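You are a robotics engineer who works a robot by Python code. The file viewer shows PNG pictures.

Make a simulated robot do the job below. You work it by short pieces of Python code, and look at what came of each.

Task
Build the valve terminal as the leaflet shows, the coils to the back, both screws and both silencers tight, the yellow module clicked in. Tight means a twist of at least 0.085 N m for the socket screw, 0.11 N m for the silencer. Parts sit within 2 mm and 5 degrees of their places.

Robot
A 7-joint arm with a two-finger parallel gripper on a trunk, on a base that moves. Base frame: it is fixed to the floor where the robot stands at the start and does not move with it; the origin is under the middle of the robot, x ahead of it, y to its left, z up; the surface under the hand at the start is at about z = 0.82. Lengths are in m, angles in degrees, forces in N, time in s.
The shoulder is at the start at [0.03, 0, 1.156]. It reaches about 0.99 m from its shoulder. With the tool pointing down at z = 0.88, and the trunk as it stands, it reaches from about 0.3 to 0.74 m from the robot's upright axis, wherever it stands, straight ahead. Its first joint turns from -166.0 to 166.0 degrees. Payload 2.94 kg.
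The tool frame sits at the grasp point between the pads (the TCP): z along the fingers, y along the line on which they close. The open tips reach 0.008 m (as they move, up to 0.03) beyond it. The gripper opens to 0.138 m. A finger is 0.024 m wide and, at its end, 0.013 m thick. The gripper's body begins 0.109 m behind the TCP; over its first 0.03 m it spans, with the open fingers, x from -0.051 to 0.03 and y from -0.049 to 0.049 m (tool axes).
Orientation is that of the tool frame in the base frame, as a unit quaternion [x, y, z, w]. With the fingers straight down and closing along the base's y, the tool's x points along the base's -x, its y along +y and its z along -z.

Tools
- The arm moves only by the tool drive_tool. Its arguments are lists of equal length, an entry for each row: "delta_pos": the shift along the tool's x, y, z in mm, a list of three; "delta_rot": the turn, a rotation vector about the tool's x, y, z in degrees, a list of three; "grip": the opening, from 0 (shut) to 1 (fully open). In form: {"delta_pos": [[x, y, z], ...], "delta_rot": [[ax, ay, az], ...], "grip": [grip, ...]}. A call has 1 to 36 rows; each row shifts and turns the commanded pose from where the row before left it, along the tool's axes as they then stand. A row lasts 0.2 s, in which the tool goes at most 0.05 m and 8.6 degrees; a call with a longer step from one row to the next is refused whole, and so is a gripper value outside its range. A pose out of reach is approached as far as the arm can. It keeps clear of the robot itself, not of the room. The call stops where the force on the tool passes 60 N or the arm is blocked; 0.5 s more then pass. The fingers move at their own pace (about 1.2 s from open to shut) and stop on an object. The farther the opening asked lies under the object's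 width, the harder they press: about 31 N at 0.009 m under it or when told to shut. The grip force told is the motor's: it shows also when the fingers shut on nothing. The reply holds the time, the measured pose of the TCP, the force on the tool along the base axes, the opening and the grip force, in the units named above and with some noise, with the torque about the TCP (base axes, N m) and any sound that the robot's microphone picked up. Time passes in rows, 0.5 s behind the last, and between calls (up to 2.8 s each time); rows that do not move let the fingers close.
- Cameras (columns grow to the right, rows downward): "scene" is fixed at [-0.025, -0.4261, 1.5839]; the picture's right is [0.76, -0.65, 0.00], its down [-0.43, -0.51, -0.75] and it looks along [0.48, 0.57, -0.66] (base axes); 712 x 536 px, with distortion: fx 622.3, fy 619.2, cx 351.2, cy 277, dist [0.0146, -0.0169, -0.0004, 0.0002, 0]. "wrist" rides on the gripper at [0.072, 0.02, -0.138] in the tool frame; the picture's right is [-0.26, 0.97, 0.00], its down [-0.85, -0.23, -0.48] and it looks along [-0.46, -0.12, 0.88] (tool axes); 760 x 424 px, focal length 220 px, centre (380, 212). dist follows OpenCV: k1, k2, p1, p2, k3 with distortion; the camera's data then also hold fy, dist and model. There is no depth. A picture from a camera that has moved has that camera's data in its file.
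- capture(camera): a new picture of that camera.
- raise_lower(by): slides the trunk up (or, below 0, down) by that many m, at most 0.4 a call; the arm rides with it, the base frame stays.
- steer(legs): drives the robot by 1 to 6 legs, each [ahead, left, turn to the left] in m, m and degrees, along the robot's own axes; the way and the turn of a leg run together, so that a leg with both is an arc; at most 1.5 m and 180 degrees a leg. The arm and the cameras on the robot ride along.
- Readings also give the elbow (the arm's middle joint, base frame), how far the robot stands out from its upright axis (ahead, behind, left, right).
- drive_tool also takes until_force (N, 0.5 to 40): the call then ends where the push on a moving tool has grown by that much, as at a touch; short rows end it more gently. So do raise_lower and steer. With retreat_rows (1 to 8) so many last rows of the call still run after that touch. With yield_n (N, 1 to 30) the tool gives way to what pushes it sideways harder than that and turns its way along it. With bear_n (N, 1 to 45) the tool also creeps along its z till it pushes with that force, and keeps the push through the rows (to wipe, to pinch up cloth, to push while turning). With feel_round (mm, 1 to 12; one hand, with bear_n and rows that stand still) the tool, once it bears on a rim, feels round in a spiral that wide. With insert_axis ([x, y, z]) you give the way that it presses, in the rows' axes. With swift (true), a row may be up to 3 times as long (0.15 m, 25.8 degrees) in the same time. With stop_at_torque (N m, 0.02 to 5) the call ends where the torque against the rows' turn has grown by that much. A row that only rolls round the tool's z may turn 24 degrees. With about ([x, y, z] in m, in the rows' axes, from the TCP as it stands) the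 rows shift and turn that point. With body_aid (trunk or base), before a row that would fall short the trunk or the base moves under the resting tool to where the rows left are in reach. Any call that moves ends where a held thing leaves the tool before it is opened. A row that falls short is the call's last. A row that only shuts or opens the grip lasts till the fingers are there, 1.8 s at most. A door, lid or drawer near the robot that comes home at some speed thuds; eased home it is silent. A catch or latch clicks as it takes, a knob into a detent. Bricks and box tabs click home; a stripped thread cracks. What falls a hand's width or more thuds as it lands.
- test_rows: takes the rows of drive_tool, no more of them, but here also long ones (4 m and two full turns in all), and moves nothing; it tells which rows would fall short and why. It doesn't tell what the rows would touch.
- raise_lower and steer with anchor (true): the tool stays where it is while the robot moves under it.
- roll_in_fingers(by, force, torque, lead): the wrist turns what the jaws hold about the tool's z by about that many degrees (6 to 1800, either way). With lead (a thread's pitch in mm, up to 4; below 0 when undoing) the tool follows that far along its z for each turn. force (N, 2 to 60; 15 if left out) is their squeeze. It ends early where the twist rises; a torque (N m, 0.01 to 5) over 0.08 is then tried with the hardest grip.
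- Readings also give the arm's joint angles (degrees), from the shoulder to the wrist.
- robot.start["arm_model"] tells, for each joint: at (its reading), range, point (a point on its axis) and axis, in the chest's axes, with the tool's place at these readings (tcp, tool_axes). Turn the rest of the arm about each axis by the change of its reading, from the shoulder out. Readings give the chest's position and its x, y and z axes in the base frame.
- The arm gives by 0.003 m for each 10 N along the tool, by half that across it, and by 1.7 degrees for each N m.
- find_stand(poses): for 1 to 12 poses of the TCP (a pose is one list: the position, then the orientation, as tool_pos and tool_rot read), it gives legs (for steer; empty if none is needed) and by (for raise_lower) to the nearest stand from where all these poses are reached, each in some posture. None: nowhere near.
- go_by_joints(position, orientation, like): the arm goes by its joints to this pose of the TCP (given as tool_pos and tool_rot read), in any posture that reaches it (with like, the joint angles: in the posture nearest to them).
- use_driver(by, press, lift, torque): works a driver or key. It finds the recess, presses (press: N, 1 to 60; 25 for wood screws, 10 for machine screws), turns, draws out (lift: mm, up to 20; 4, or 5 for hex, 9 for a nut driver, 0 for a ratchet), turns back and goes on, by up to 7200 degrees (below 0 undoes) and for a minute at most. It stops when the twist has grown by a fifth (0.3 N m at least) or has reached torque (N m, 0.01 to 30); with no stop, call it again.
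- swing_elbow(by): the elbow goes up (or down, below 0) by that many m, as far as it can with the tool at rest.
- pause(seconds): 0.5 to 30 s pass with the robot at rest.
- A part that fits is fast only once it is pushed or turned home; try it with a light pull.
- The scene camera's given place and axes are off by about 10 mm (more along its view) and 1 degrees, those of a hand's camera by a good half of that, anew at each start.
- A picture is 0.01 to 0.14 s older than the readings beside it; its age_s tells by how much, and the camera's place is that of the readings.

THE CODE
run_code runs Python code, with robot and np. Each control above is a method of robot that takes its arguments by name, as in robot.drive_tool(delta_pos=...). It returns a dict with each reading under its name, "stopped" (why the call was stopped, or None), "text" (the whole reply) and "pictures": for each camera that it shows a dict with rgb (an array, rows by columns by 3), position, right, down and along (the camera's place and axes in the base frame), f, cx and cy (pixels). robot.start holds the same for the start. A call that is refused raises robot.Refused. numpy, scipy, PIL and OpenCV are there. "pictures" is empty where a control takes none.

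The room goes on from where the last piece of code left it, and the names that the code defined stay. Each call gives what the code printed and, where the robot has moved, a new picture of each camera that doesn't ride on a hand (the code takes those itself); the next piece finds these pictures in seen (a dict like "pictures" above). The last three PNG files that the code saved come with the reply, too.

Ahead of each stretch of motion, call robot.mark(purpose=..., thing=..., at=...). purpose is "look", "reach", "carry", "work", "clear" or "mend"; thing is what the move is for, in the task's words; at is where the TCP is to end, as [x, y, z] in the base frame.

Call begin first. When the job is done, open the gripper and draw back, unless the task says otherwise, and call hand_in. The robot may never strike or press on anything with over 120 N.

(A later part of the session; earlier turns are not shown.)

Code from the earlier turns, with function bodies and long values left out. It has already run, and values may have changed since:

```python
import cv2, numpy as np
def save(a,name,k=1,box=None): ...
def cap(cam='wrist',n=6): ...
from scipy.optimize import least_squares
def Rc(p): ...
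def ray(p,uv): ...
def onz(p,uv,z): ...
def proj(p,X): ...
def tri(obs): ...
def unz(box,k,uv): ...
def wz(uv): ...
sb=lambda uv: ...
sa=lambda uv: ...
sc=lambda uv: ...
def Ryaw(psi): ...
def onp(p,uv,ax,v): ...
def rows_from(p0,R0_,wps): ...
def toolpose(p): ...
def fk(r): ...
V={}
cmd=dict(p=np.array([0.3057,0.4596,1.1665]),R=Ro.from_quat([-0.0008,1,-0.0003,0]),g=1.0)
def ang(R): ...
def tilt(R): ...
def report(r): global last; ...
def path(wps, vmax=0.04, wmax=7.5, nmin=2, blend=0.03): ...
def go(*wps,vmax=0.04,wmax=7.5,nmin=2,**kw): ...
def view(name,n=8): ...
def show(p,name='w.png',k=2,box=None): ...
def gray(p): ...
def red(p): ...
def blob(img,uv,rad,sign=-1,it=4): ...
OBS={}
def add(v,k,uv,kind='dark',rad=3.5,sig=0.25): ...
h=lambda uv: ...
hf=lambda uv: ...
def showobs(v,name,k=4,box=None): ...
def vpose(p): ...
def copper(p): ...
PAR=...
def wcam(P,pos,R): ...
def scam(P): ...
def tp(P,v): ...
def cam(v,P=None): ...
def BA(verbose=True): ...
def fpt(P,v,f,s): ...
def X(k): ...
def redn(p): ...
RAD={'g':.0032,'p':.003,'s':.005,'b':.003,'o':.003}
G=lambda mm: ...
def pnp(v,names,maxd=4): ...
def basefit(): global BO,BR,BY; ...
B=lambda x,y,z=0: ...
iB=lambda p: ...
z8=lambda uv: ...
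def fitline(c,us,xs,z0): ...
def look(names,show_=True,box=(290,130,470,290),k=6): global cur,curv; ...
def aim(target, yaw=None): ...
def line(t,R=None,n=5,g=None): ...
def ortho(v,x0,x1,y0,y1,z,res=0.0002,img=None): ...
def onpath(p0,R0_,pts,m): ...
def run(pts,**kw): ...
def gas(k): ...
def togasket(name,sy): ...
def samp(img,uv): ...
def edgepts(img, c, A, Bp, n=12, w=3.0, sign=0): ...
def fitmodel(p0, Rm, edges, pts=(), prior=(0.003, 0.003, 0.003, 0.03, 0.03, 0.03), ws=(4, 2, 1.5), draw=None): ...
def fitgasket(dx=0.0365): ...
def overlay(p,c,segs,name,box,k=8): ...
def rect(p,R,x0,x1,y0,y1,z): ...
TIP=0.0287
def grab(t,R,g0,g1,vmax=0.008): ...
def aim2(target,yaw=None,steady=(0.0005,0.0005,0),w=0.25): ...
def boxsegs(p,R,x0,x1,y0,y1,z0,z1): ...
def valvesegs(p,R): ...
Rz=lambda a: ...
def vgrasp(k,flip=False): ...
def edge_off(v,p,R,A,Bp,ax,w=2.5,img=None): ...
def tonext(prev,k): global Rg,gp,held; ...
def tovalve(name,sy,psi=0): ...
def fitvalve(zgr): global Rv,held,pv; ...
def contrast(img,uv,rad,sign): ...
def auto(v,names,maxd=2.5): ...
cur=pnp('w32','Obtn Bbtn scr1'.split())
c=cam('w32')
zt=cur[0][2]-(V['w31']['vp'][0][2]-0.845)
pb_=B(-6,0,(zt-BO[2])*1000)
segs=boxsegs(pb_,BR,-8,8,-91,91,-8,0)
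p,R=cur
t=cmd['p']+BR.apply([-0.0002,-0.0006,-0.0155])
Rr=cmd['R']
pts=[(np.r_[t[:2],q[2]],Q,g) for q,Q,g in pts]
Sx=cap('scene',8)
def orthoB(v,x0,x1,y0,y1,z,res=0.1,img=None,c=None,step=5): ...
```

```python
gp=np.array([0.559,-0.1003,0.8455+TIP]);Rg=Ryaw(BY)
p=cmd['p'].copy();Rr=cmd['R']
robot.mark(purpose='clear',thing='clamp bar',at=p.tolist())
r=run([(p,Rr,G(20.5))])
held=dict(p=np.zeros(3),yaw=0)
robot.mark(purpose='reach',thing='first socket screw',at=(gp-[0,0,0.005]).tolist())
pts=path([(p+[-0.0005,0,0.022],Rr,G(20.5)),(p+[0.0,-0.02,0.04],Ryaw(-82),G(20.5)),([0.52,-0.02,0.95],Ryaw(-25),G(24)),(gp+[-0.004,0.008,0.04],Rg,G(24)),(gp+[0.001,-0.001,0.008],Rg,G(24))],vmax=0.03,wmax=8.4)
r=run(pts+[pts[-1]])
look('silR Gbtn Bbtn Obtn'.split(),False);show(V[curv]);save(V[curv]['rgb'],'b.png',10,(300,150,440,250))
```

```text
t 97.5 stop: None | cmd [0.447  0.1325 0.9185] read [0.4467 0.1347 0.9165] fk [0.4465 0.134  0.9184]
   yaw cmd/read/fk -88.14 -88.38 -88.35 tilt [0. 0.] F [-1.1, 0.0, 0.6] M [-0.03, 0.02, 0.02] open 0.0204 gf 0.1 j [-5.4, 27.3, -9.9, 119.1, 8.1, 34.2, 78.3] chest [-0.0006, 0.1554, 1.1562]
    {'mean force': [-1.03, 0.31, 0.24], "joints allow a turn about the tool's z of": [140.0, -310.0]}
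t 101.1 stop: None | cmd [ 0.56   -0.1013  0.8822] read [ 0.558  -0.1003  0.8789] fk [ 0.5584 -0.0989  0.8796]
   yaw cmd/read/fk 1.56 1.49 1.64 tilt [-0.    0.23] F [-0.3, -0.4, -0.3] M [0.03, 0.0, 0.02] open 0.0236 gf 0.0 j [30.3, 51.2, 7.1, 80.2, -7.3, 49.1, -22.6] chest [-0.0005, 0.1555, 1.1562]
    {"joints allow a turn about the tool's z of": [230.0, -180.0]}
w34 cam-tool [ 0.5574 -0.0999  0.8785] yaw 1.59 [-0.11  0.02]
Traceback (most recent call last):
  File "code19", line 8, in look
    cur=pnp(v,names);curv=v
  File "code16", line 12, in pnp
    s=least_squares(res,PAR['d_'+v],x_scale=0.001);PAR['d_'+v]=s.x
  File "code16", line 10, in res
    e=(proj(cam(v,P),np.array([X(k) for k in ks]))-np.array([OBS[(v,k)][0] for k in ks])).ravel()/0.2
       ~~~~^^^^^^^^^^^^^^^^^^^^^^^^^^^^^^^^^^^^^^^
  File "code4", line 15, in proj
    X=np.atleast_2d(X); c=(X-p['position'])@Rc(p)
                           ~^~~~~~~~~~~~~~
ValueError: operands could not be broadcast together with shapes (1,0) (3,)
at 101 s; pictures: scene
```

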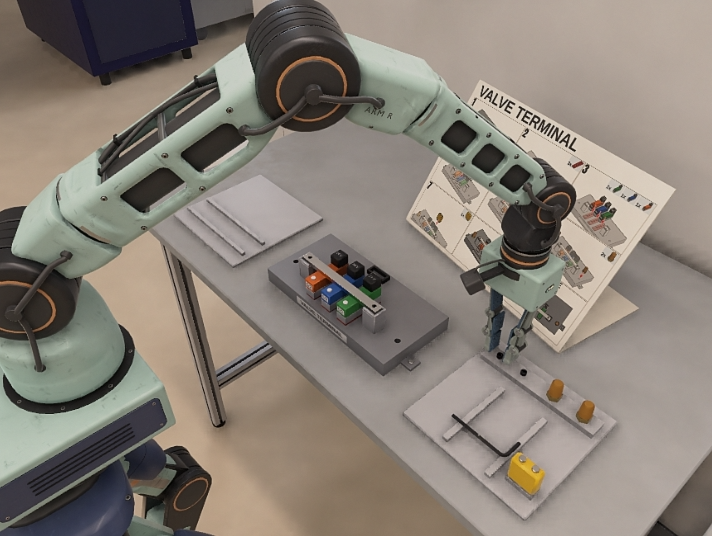

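```python
_pnp=pnp
def pnp(v,names,maxd=4):
    try: return _pnp(v,names,maxd)
    except ValueError:
        PAR['d_'+v]=np.zeros(6);p,R=tp(PAR,v);print('no landmarks',p);return p,R
curv='w34';cur=pnp(curv,[])
for v in ('w30','w31'): pnp(v,[])
def cylpts(q,n=90):
    a=np.linspace(0,2*np.pi,n,endpoint=False);ring=np.stack([q[0]+q[4]*np.cos(a),q[1]+q[4]*np.sin(a)],1)
    return np.vstack([np.c_[ring,np.full(n,q[2])],np.c_[ring,np.full(n,q[3])]])
AN=np.linspace(0,2*np.pi,24,endpoint=False);DIRS=np.stack([np.cos(AN),np.sin(AN)],1)
def support(img,uv,rad,sign=-1,frac=0.5):
    k=8;g=np.arange(-rad*k,rad*k+1)/k;Xx,Y=np.meshgrid(g,g);a=samp(img,np.stack([Xx+uv[0],Y+uv[1]],-1))*sign
    fg=np.median(a[np.hypot(Xx,Y)<2.5]);bg=np.median(a[np.hypot(Xx,Y)>rad*0.85])
    n,lab=cv2.connectedComponents((a>bg+(fg-bg)*frac).astype(np.uint8));m=lab==lab[len(g)//2,len(g)//2]
    return (np.stack([Xx[m]+uv[0],Y[m]+uv[1]],1)@DIRS.T).max(0)
def fitcyl(q0,views):
    D=[]
    for v in views:
        c=cam(v);u=proj(c,cylpts(q0));uv=u.mean(0);rad=np.linalg.norm(u-uv,axis=1).max()+5
        if not(rad<uv[0]<759-rad and rad-3<uv[1]<535-rad): continue
        D.append((v,c,support(gray(V[v]),uv,int(rad))))
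    def res(x): 
        return np.concatenate([((proj(c,cylpts(x[:5])+x[5+3*i:8+3*i])@DIRS.T).max(0)-s)/0.3 for i,(v,c,s) in enumerate(D)]+[x[5:]/0.0005])
    s=least_squares(res,np.r_[q0,np.zeros(3*len(D))],x_scale=0.001,loss='soft_l1');print((s.x[:5]*1000).round(2),s.cost,[(d[0],(s.x[5+3*i:8+3*i]*1000).round(1).tolist()) for i,d in enumerate(D)]);return s.x
for k in ('scr1','scr2'):
    x=fitcyl(np.r_[X(k)[:2]+[0,0.001],0.840,0.8455,0.0047],['w34','w30','w31','w26','w29','w14','s'])
show(V[curv]);save(V[curv]['rgb'],'b.png',10,(300,150,440,250))
```

```text
no landmarks [ 0.5579 -0.0999  0.8789]
no landmarks [ 0.493  -0.1939  0.8805]
no landmarks [ 0.4933 -0.1926  0.8662]
[ 558.44 -100.3   840.92  846.63    4.59] 58.742919092927 [('w34', [0.8, 0.3, -0.6]), ('w30', [-0.1, -0.1, 1.6]), ('w31', [-0.5, 0.5, 2.0]), ('w26', [-0.1, -0.0, -0.2]), ('w29', [-0.1, -0.1, -0.2]), ('w14', [-0.0, 0.0, -0.2]), ('s', [0.3, -1.7, -0.0])]
[ 559.77 -145.31  840.76  846.62    4.52] 54.06579455996908 [('w34', [0.3, 0.4, -0.2]), ('w30', [0.1, 0.0, 0.3]), ('w31', [-0.2, 0.8, 0.2]), ('w26', [-0.2, -0.1, -0.1]), ('w29', [-0.1, -0.1, -0.2]), ('w14', [-0.1, -0.1, -0.0]), ('s', [0.3, -1.8, 0.0])]
at 101 s; pictures: w.png, b.png
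```

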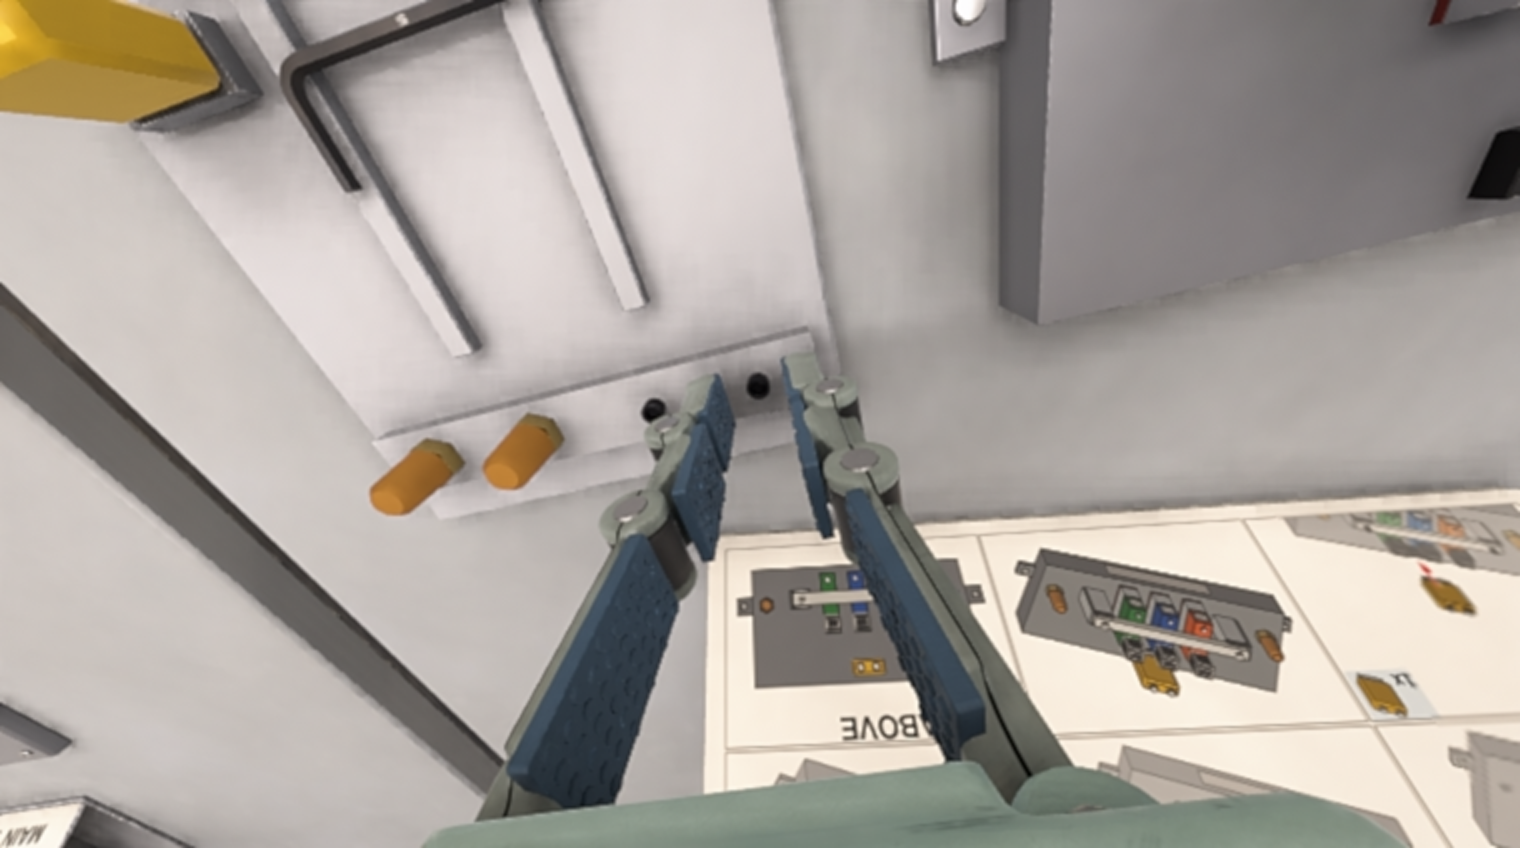

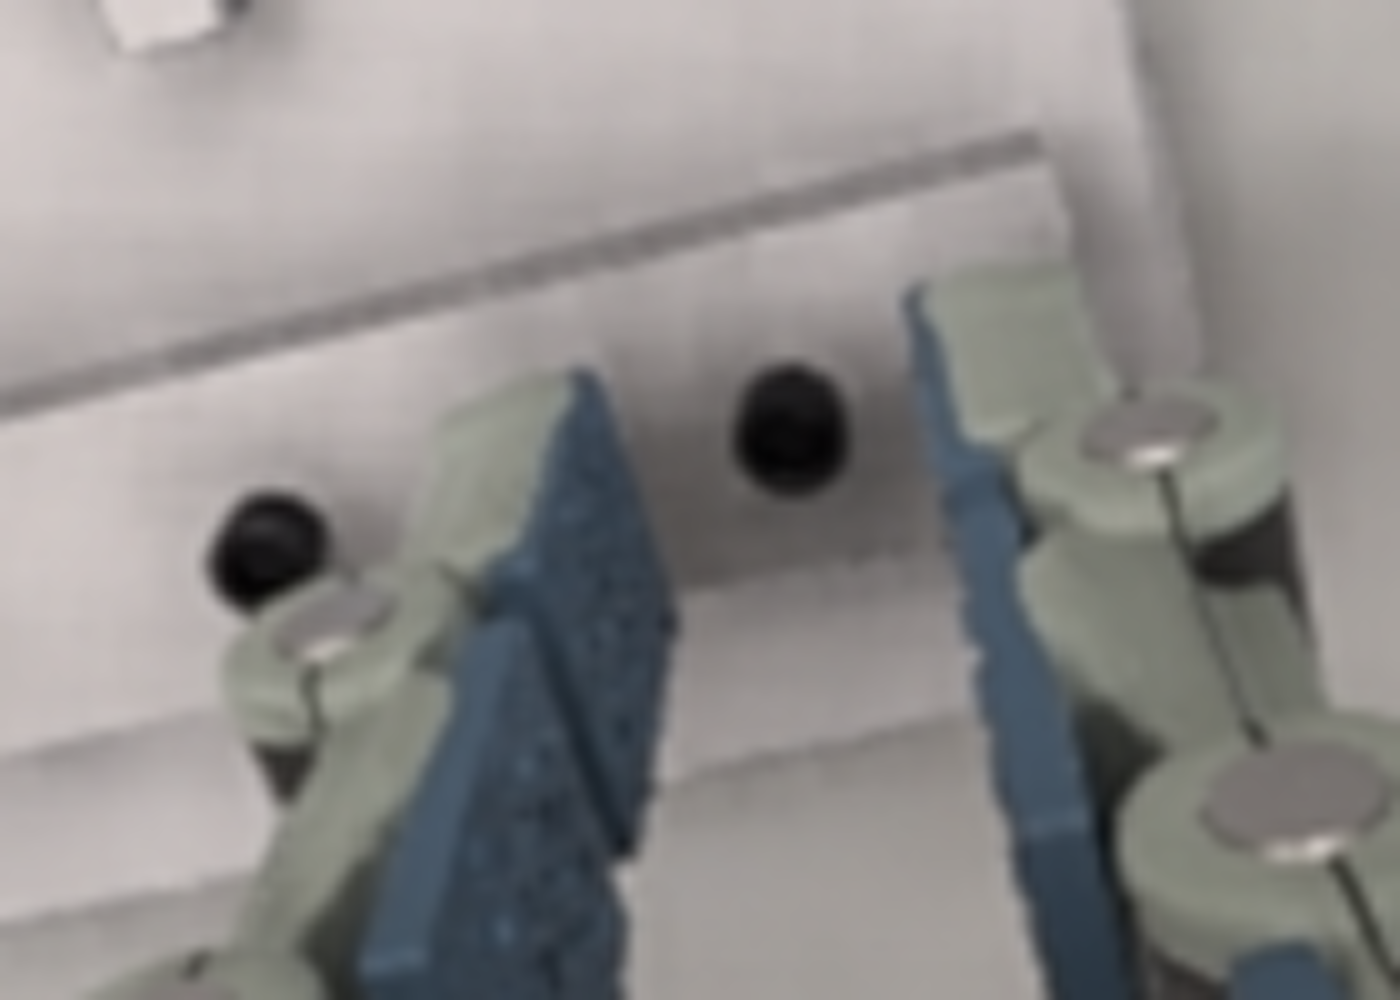

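```python
t=cmd['p']+[0.0008,0,-0.014];Rr=cmd['R']
pts=line(t,Rr,7,G(18));pts=[(np.r_[t[:2],q[2]],Q,g) for q,Q,g in pts]
r=run(pts,until_force=3)
look([],box=(320,150,440,250),k=8)
def head_in_tool(v,zb,r=0.0048,hh=0.006,rad=10):
    c=cam(v);p,R=tp(PAR,v);uv=blob(gray(V[v]),proj(c,p+R.apply([0,0,zb-hh/2]))[0],9);s=support(gray(V[v]),uv,rad)
    f=lambda x:(proj(c,p+R.apply(cylpts([x[0],x[1],zb,zb-hh,x[2]])))@DIRS.T).max(0)-s
    so=least_squares(f,[0,0,r],x_scale=0.001,loss='soft_l1',f_scale=0.3);print('head in tool',(so.x*1000).round(2),'rms %.2f'%so.fun.std());return so.x
hx=head_in_tool(curv,TIP+0.0002)
```

```text
t 102.8 stop: None | cmd [ 0.5608 -0.1013  0.8682] read [ 0.5614 -0.1016  0.8661] fk [ 0.5604 -0.0984  0.8678]
   yaw cmd/read/fk 1.56 1.49 1.60 tilt [-0.    0.11] F [-0.7, 0.0, 0.6] M [-0.01, 0.01, 0.01] open 0.0177 gf 0.1 j [30.1, 52.6, 7.0, 79.7, -7.4, 48.2, -22.4] chest [-0.0005, 0.1555, 1.1562]
    {"joints allow a turn about the tool's z of": [230.0, -180.0]}
w35 cam-tool [ 0.5602 -0.1     0.8679] yaw 1.55 [-0.04  0.02]
no landmarks [ 0.5607 -0.1003  0.8672]
  tool in base [ 102.08 -254.93   16.56] held [ 102.08 -254.93   16.56] held yaw -0.01 cmd-actual [ 0.1 -1.   1. ]
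head in tool [-1.69 -1.62  5.43] rms 1.23
at 103 s; pictures: scene, b.png
```

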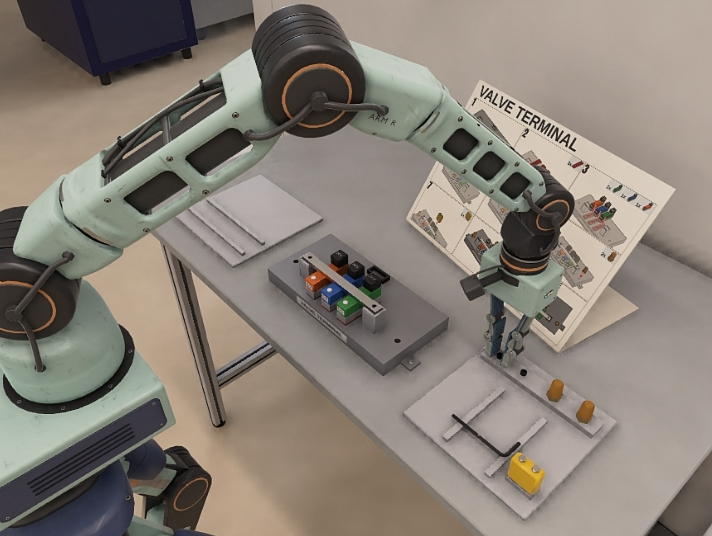

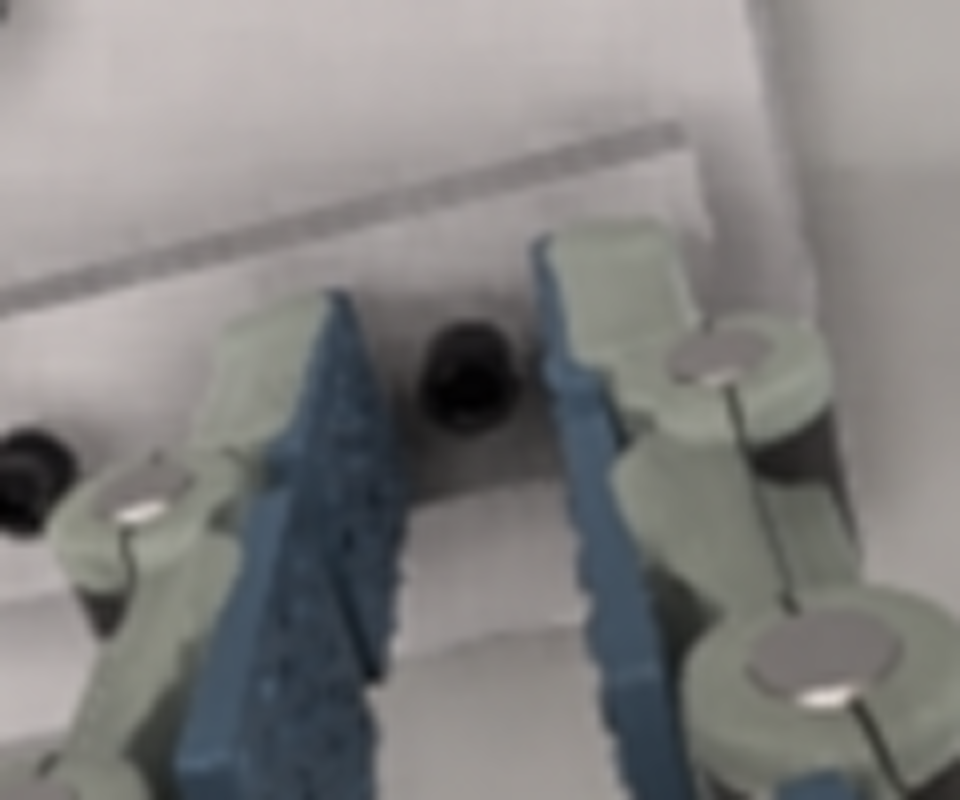

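```python
def crop(v,P,n=14,k=12,gam=0.55):
    u=proj(cam(v),P)[0];g=np.arange(-n*k,n*k)/k;Xx,Y=np.meshgrid(g,g)
    a=samp(V[v]['rgb'],np.stack([Xx+u[0],Y+u[1]],-1));return 255*(np.clip(a,0,255)/255)**gam
s1=np.array([.5584,-.1003,.8437]);s2=np.array([.5598,-.1453,.8437])
save(np.vstack([np.hstack([crop(v,s1) for v in ('w35','w30','w14','w26')]),np.hstack([crop(v,s2) for v in ('w35','w31','w14','s')])]),'a.png')
```

```text
at 103 s; pictures: a.png
```

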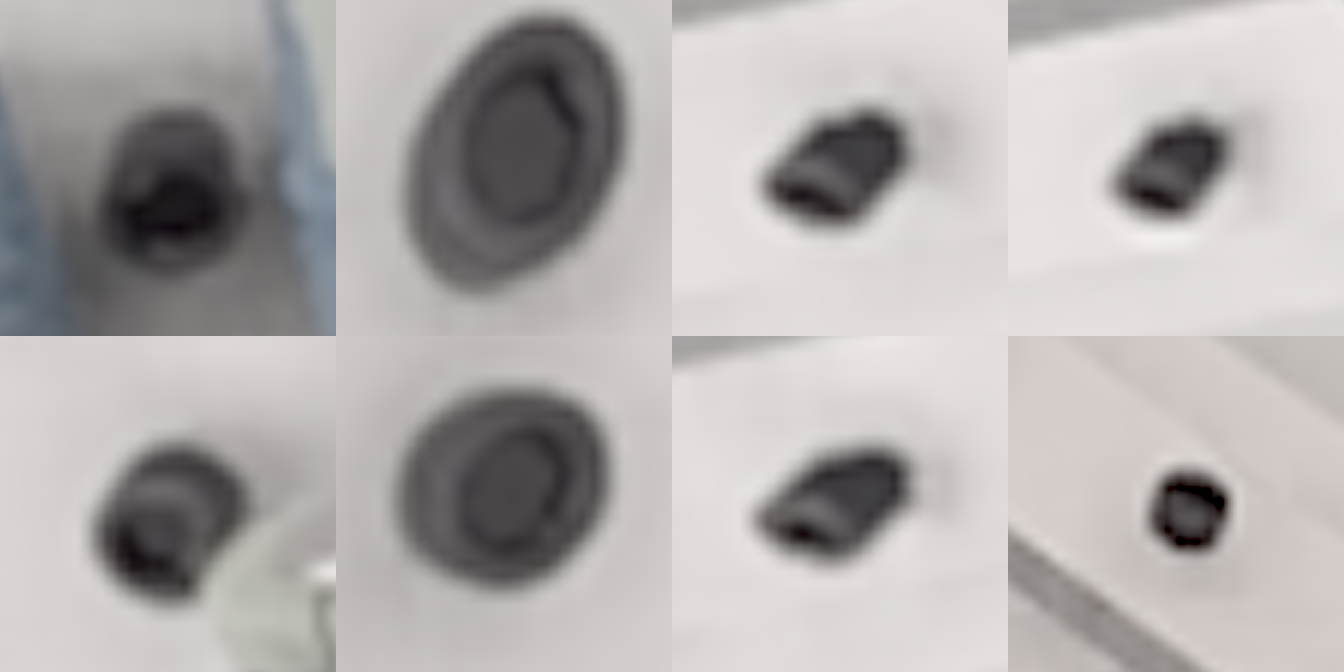

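```python
c=cam('w35')
ua=proj(c,s1)[0]+(np.array([168,207])-168)/12;ub=proj(c,s2)[0]+(np.array([155,540-336])-168)/12
for z in (0.843,0.845,0.847): a=onz(c,ua,z);b=onz(c,ub,z);print(z,a,b,np.linalg.norm(a-b))
t=cmd['p']+[-0.0005,0,-0.003]
r=run(line(t,Rr,3),until_force=2.5)
look([],box=(320,150,440,250),k=8)
```

```text
0.843 [ 0.5614 -0.101   0.843 ] [ 0.5625 -0.1474  0.843 ] 0.04636162338968478
0.845 [ 0.5605 -0.1008  0.845 ] [ 0.5615 -0.1465  0.845 ] 0.04575600901765612
0.847 [ 0.5596 -0.1006  0.847 ] [ 0.5606 -0.1457  0.847 ] 0.04515039464562746
t 103.9 stop: stopped in row 3: the force on the tool changed by as much as was asked; the commanded pose now lies on the row's line, as far along as the tool got | cmd [ 0.5605 -0.1013  0.8664] read [ 0.5611 -0.102   0.8661] fk [ 0.5591 -0.1002  0.8671]
   yaw cmd/read/fk 1.56 1.49 1.54 tilt [-0.    0.11] F [0.6, 0.0, 0.1] M [-0.02, 0.01, -0.02] open 0.0177 gf 0.1 j [30.2, 52.6, 6.9, 79.8, -7.4, 48.1, -22.5] chest [-0.0005, 0.1554, 1.1562]
    {"joints allow a turn about the tool's z of": [230.0, -180.0], 'stopped in row 3': "the force on the tool changed by as much as was asked; the commanded pose now lies on the row's line, as far along as the tool got"}
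w36 cam-tool [ 0.5599 -0.1004  0.868 ] yaw 1.55 [-0.03  0.01]
no landmarks [ 0.5602 -0.101   0.867 ]
  tool in base [ 101.58 -255.6    16.44] held [ 101.58 -255.6    16.44] held yaw -0.03 cmd-actual [ 0.3 -0.3 -0.7]
at 104 s; pictures: scene, b.png
```

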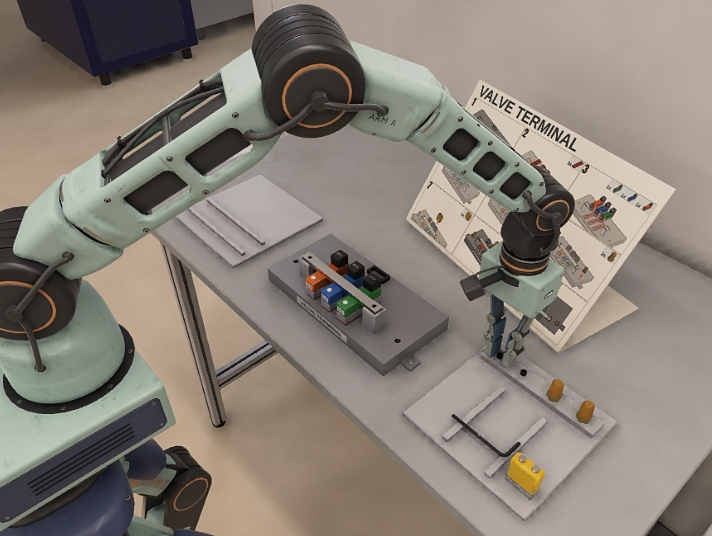

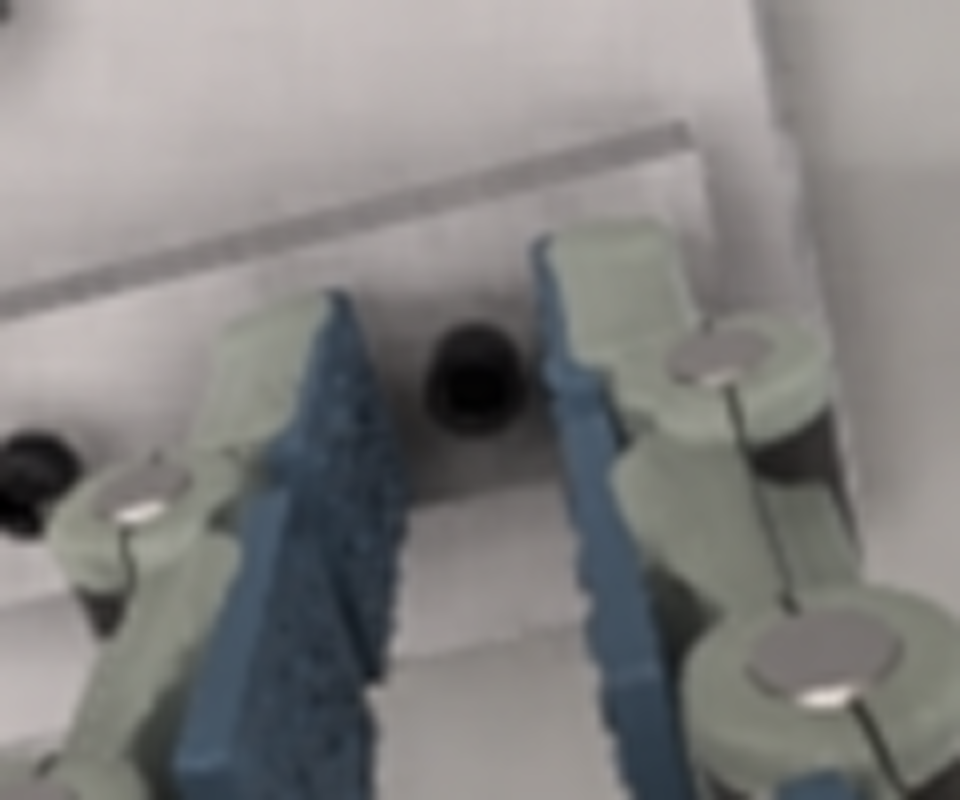

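```python
cmd['p'][2]=0.8673
t=cmd['p']+[0,0,0.0005]
r=run([(t,Rr,G(13)),(t,Rr,0)])
if r['opening']>0.005:
    tt=B(-5.7,80.1,45+TIP*1000+26)+[0.001,0,0]
    robot.mark(purpose='carry',thing='first socket screw',at=(tt-[0,0,0.02]).tolist())
    r=go((t+[0,0,0.03],Rr,0),vmax=0.012)
    look([],box=(320,150,440,250),k=8)
    Sx=cap('scene',8);save(Sx['rgb'],'a.png',12,(470,300,550,380))
```

```text
t 104.9 stop: None | cmd [ 0.5605 -0.1013  0.8678] read [ 0.5611 -0.1018  0.866 ] fk [ 0.5591 -0.1001  0.8671]
   yaw cmd/read/fk 1.56 1.49 1.55 tilt [-0.    0.11] F [0.0, 0.3, -0.9] M [0.0, 0.0, -0.02] open 0.0101 gf 30.6 j [30.2, 52.6, 6.9, 79.8, -7.4, 48.1, -22.5] chest [-0.0005, 0.1554, 1.1562]
    {"joints allow a turn about the tool's z of": [230.0, -180.0]}
t 106.2 stop: None | cmd [ 0.5605 -0.1013  0.8978] read [ 0.5587 -0.102   0.8978] fk [ 0.5592 -0.0999  0.8981]
   yaw cmd/read/fk 1.56 1.49 1.58 tilt [-0.    0.11] F [-0.8, -0.2, 0.2] M [-0.03, -0.02, -0.01] open 0.0101 gf 30.8 j [30.4, 49.6, 7.2, 79.8, -7.0, 51.1, -22.8] chest [-0.0006, 0.1555, 1.1562]
    {"joints allow a turn about the tool's z of": [230.0, -180.0]}
w37 cam-tool [ 0.5599 -0.1029  0.8975] yaw 1.59 [0.02 0.09]
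no landmarks [ 0.5593 -0.1019  0.8977]
  tool in base [ 100.58 -256.49   47.13] held [ 100.58 -256.49   47.13] held yaw -0.01 cmd-actual [1.2 0.6 0.1]
at 106 s; pictures: scene, b.png, a.png
```

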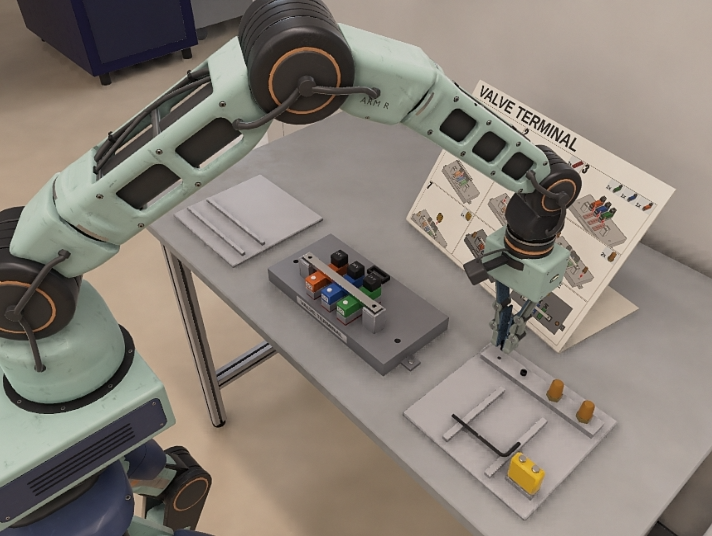

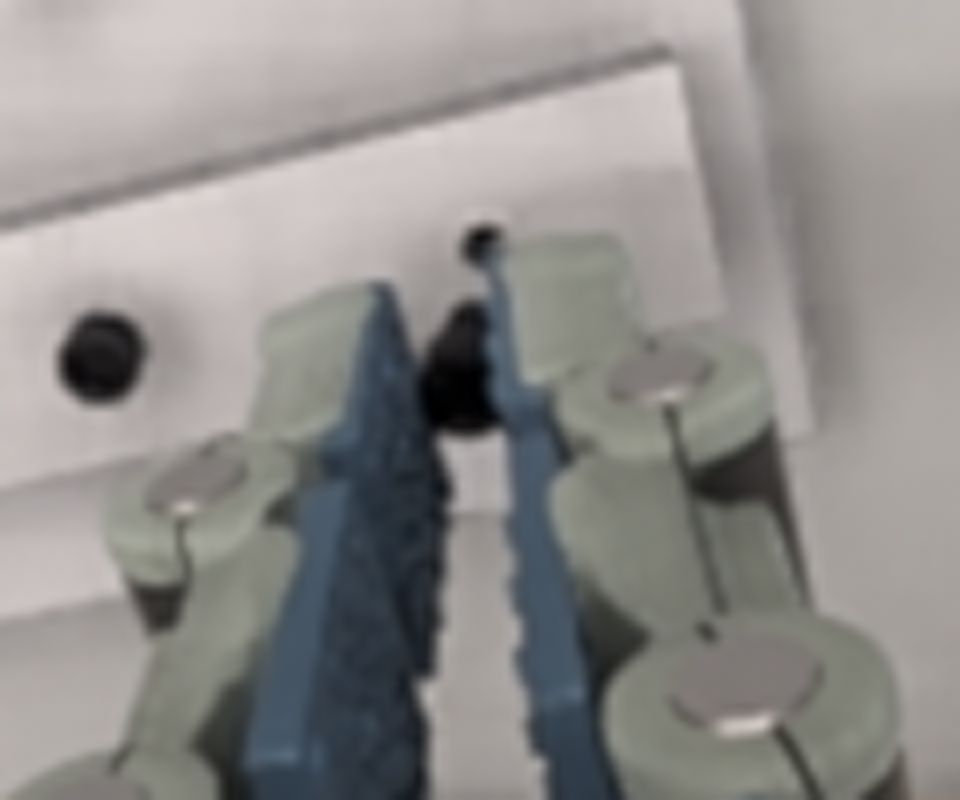

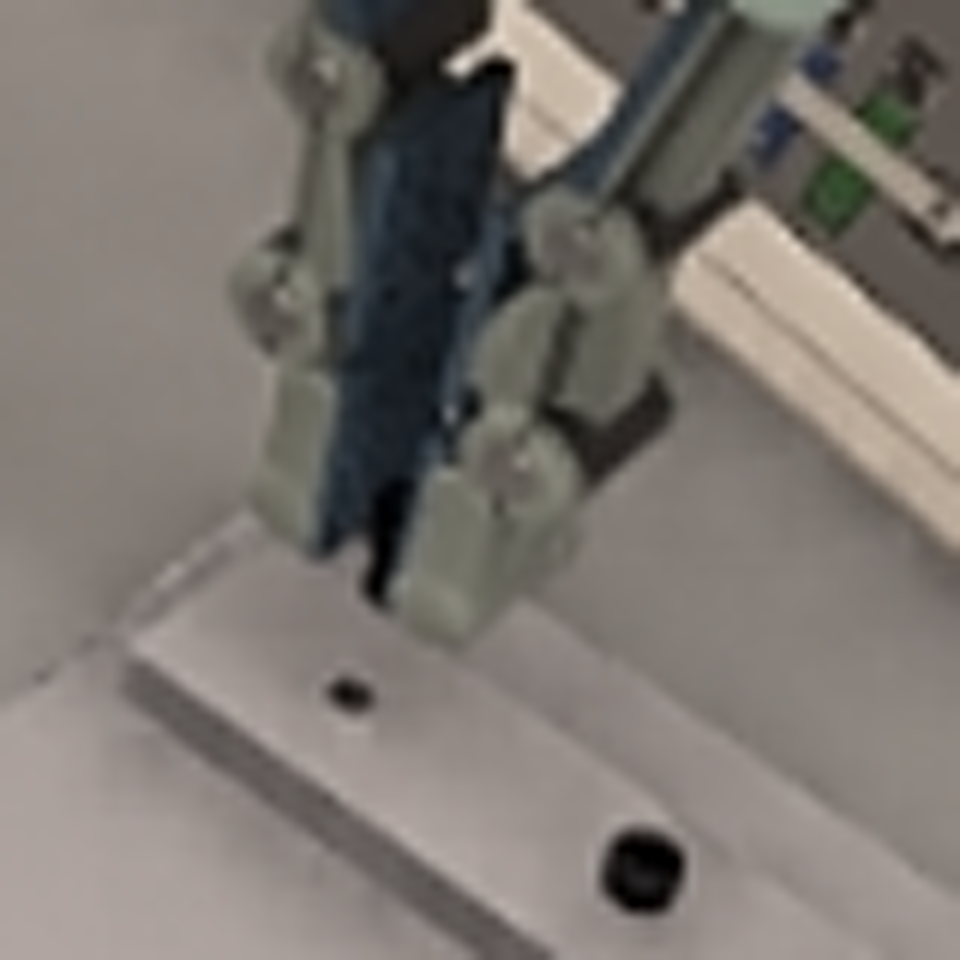

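```python
tt=B(-5.7,80.1,92)+[0.001,0,0];p=cmd['p'].copy()
pts=path([(p+[-0.008,0.02,0.045],Rr,0),([0.505,0.06,0.975],Rr,0),(tt+[0.005,-0.02,0.025],Rr,0),(tt+[0,-0.002,0.01],Rr,0),(tt,Rr,0)],vmax=0.032)
r=run(pts+[pts[-1]]*2)
held=dict(p=np.array([0,-0.0002,0.0415]),yaw=0)
LM='silL silR Obtn Bbtn Gbtn scr2'.split()
look(LM,False)
def circ(p,R,x,y,z,rr): 
    a=np.linspace(0,2*np.pi,33);return p+R.apply(np.stack([x+rr*np.cos(a),y+rr*np.sin(a),np.full(33,z)],1)/1000)
def screwsegs(sy): 
    p,R=cur;return [circ(p,R,0,-0.2,22.9,5),circ(p,R,0,-0.2,41.5,3),circ(BO,BR,-5.6,sy,45,3.7)]
overlay(V[curv],cam(curv),screwsegs(80),'b.png',(345,160,415,225),14)
Sx=cap('scene',8);overlay(Sx,cam('s'),screwsegs(80),'a.png',(285,215,345,275),14)
```

```text
t 109.5 stop: None | cmd [0.4449 0.2316 0.9426] read [0.443  0.2324 0.9421] fk [0.4433 0.2335 0.9423]
   yaw cmd/read/fk 1.56 1.49 1.53 tilt [-0.    0.11] F [-0.3, 0.3, -1.1] M [-0.03, -0.01, -0.01] open 0.0101 gf 30.9 j [-1.2, 24.8, 11.0, 117.8, -7.4, 38.1, 15.6] chest [-0.0006, 0.1554, 1.1562]
    {'mean force': [-0.2, -0.13, -0.43], "joints allow a turn about the tool's z of": [220.0, -230.0]}
w38 cam-tool [0.4441 0.2321 0.9415] yaw 1.57 [0.03 0.07]
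pnp w38 5 of 6 rms 0.34 tool [0.4434 0.2323 0.9416] yaw 1.56 [0.01 0.03] d [-0.  -0.3 -0.3 -0.6 -0.4  0.5]
  tool in base [-6.09 80.72 91.04] held [-6.08 80.54 49.54] held yaw -0.00 cmd-actual [ 1.4 -0.6  1. ]
at 110 s; pictures: scene, b.png, a.png
```

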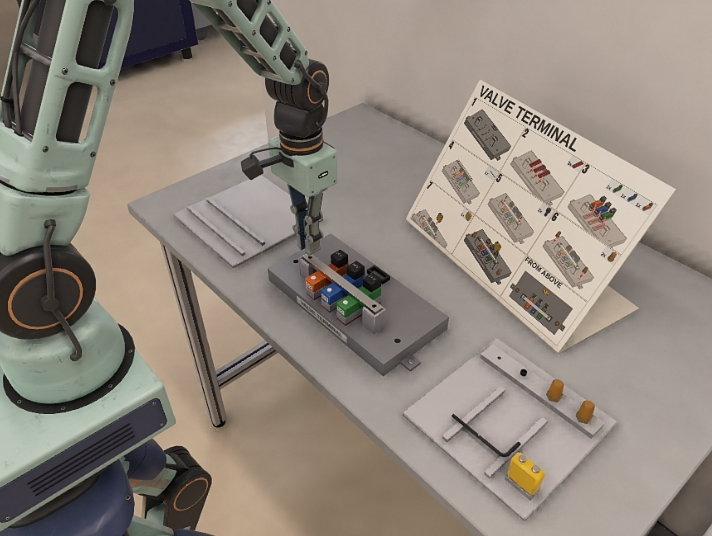

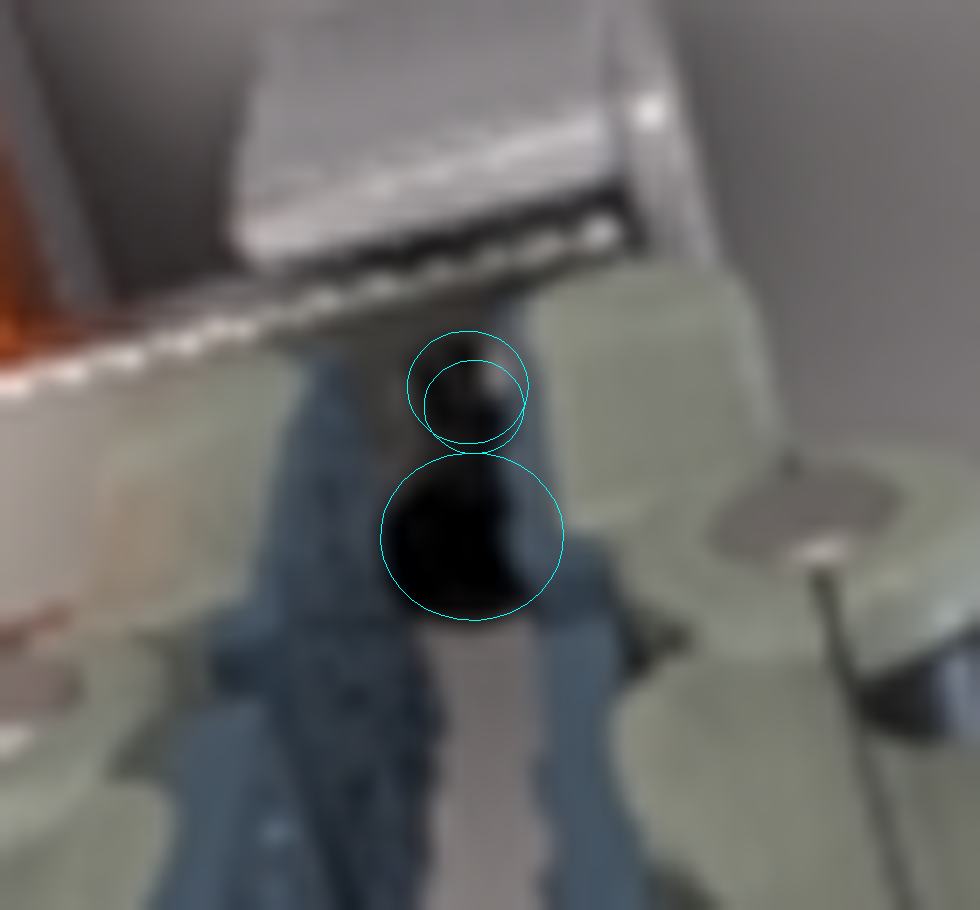

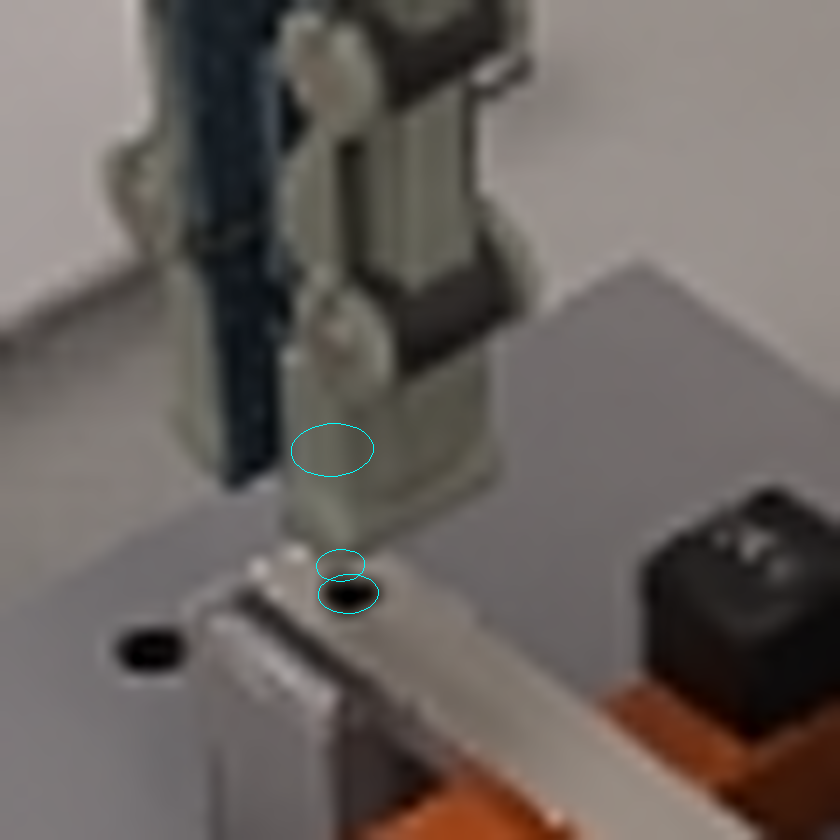

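```python
held=dict(p=np.array([0.0005,-0.0002,0.0387]),yaw=0)
def lower(target,n=8,f=3):
    t,Rr=aim(target);pts=line(t,Rr,n);pts=[(np.r_[t[:2],q[2]],Q,g) for q,Q,g in pts]
    return run(pts,until_force=f)
r=lower(B(-5.75,80.1,33),10,3)
look(LM,box=(335,150,425,235),k=9)
```

```text
t 112.1 stop: stopped in row 10: the force on the tool changed by as much as was asked; the commanded pose now lies on the row's line, as far along as the tool got | cmd [0.4457 0.2312 0.9254] read [0.4456 0.2329 0.9253] fk [0.4449 0.2336 0.9256]
   yaw cmd/read/fk 1.56 1.49 1.56 tilt [-0.    0.11] F [-0.9, 0.5, -0.2] M [-0.02, 0.01, 0.0] open 0.0101 gf 31.2 j [-1.6, 27.0, 10.5, 117.9, -8.0, 35.8, 16.0] chest [-0.0005, 0.1555, 1.1562]
    {"joints allow a turn about the tool's z of": [220.0, -230.0], 'stopped in row 10': "the force on the tool changed by as much as was asked; the commanded pose now lies on the row's line, as far along as the tool got"}
w39 cam-tool [0.4452 0.232  0.9246] yaw 1.55 [-0.07  0.05]
pnp w39 6 of 6 rms 0.42 tool [0.4445 0.232  0.925 ] yaw 1.47 [-0.03  0.1 ] d [-0.8 -0.7 -0.1  0.3 -0.1 -1.2]
  tool in base [-4.99 80.43 74.35] held [-5.51 80.3  35.65] held yaw -0.09 cmd-actual [ 1.1 -0.8  0.4]
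at 112 s; pictures: scene, b.png
```

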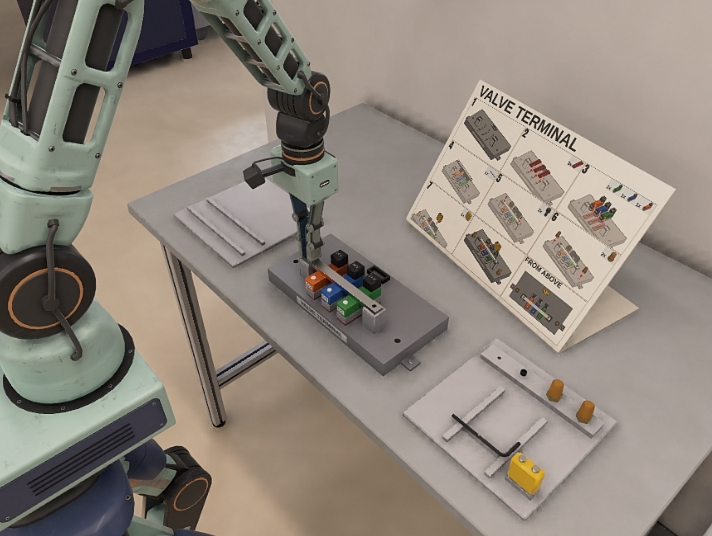

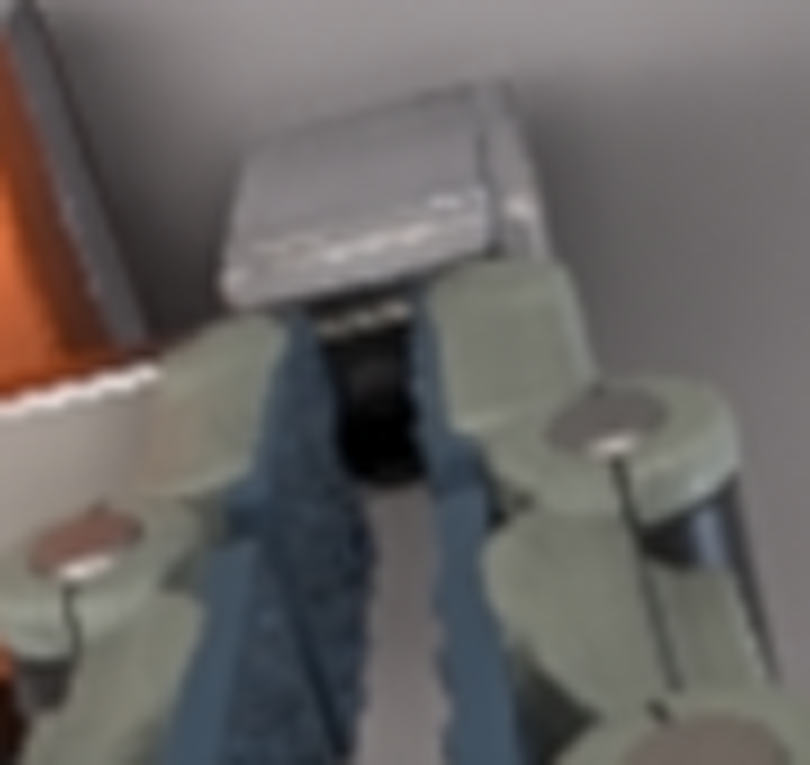

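```python
for v in ('w38','w39'):
    print({k:(proj(cam(v),X(k))[0]-OBS[(v,k)][0]).round(2).tolist() for k in LM if (v,k) in OBS})
    p,R=pnp(v,['silL','silR']);print(iB(p))
    print('front',edge_off(v,BO,BR,(-50,100,0),(-50,145,0),0),'back',edge_off(v,BO,BR,(100,110,0),(100,145,0),0),edge_off(v,BO,BR,(100,-140,0),(100,-60,0),0),'left',edge_off(v,BO,BR,(20,150,0),(95,150,0),1),sep='\n')
v='w23';print('ref front',edge_off(v,BO,BR,(-50,100,0),(-50,145,0),0),'back',edge_off(v,BO,BR,(100,110,0),(100,145,0),0),edge_off(v,BO,BR,(100,-140,0),(100,-60,0),0),'left',edge_off(v,BO,BR,(20,150,0),(95,150,0),1),sep='\n')
show(V['w39'])
```

```text
{'silL': [-0.12, 0.03], 'Obtn': [0.2, 0.22], 'Bbtn': [0.05, -0.74], 'Gbtn': [-0.36, -0.55], 'scr2': [0.08, 0.15]}
pnp w38 2 of 2 rms 0.04 tool [0.4425 0.2317 0.9443] yaw 1.50 [-0.01  0.04] d [-0.9 -0.8  2.4 -0.4  0.1 -0.6]
[-7.01 80.17 93.67]
front
[-50.8 -50.8 -50.7 -50.7 -50.7 -50.7 -50.6 -50.7 -50.6 -50.7 -50.8 -50.8]
back
[ 97.7  96.6 104.6 103.2 100.5 100.4 100.9 100.6 100.5 100.5 100.4 100.5]
[100.   99.8 100.  100.   99.8  99.9 100.3 101.2 101.  100.  100.1 100. ]
left
[150.7 150.6 150.8 150.5 150.3 150.4 150.5 152.5 151.6 150.2 149.9 150.2]
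{'silL': [-0.07, 0.24], 'silR': [-0.7, -0.56], 'Obtn': [0.14, 0.49], 'Bbtn': [0.1, -0.37], 'Gbtn': [-0.28, -0.1], 'scr2': [0.18, 0.88]}
pnp w39 2 of 2 rms 0.33 tool [0.4444 0.2318 0.9256] yaw 1.43 [-0.04  0.1 ] d [-0.9 -0.9  0.5  0.4  0.1 -1.8]
[-5.14 80.24 74.95]
front
[-50.4 -50.3 -50.2 -50.3 -50.2 -50.4 -50.3 -50.2 -50.2 -50.3 -50.2 -50. ]
back
[ 96.7  96.5  95.9  99.6  99.2  99.9  99.5 100.3  99.5  99.9  99.6  99.5]
[98.4 98.3 98.6 98.4 98.3 98.3 98.2 98.7 98.7 98.9 98.7 98.7]
left
[150.1 150.3 150.3 150.  150.1 150.8 150.4 149.9 150.2 150.1 149.9 149.9]
ref front
[-49.9 -50.  -49.8 -50.  -50.  -49.9 -50.1 -50.2 -50.1 -50.  -51.8 -49.9]
back
[99.1 99.7 99.2 99.2 99.3 99.1 99.3 99.2 99.1 99.2 99.  99. ]
[ 99.2  99.3  99.4  99.4  99.5  99.5 100.2  99.8 103.8 103.6  95.7  96.3]
left
[150.  150.1 150.2 150.3 149.3 149.6 149.6 149.9 149.8 149.9 149.9 150. ]
at 112 s; pictures: w.png
```

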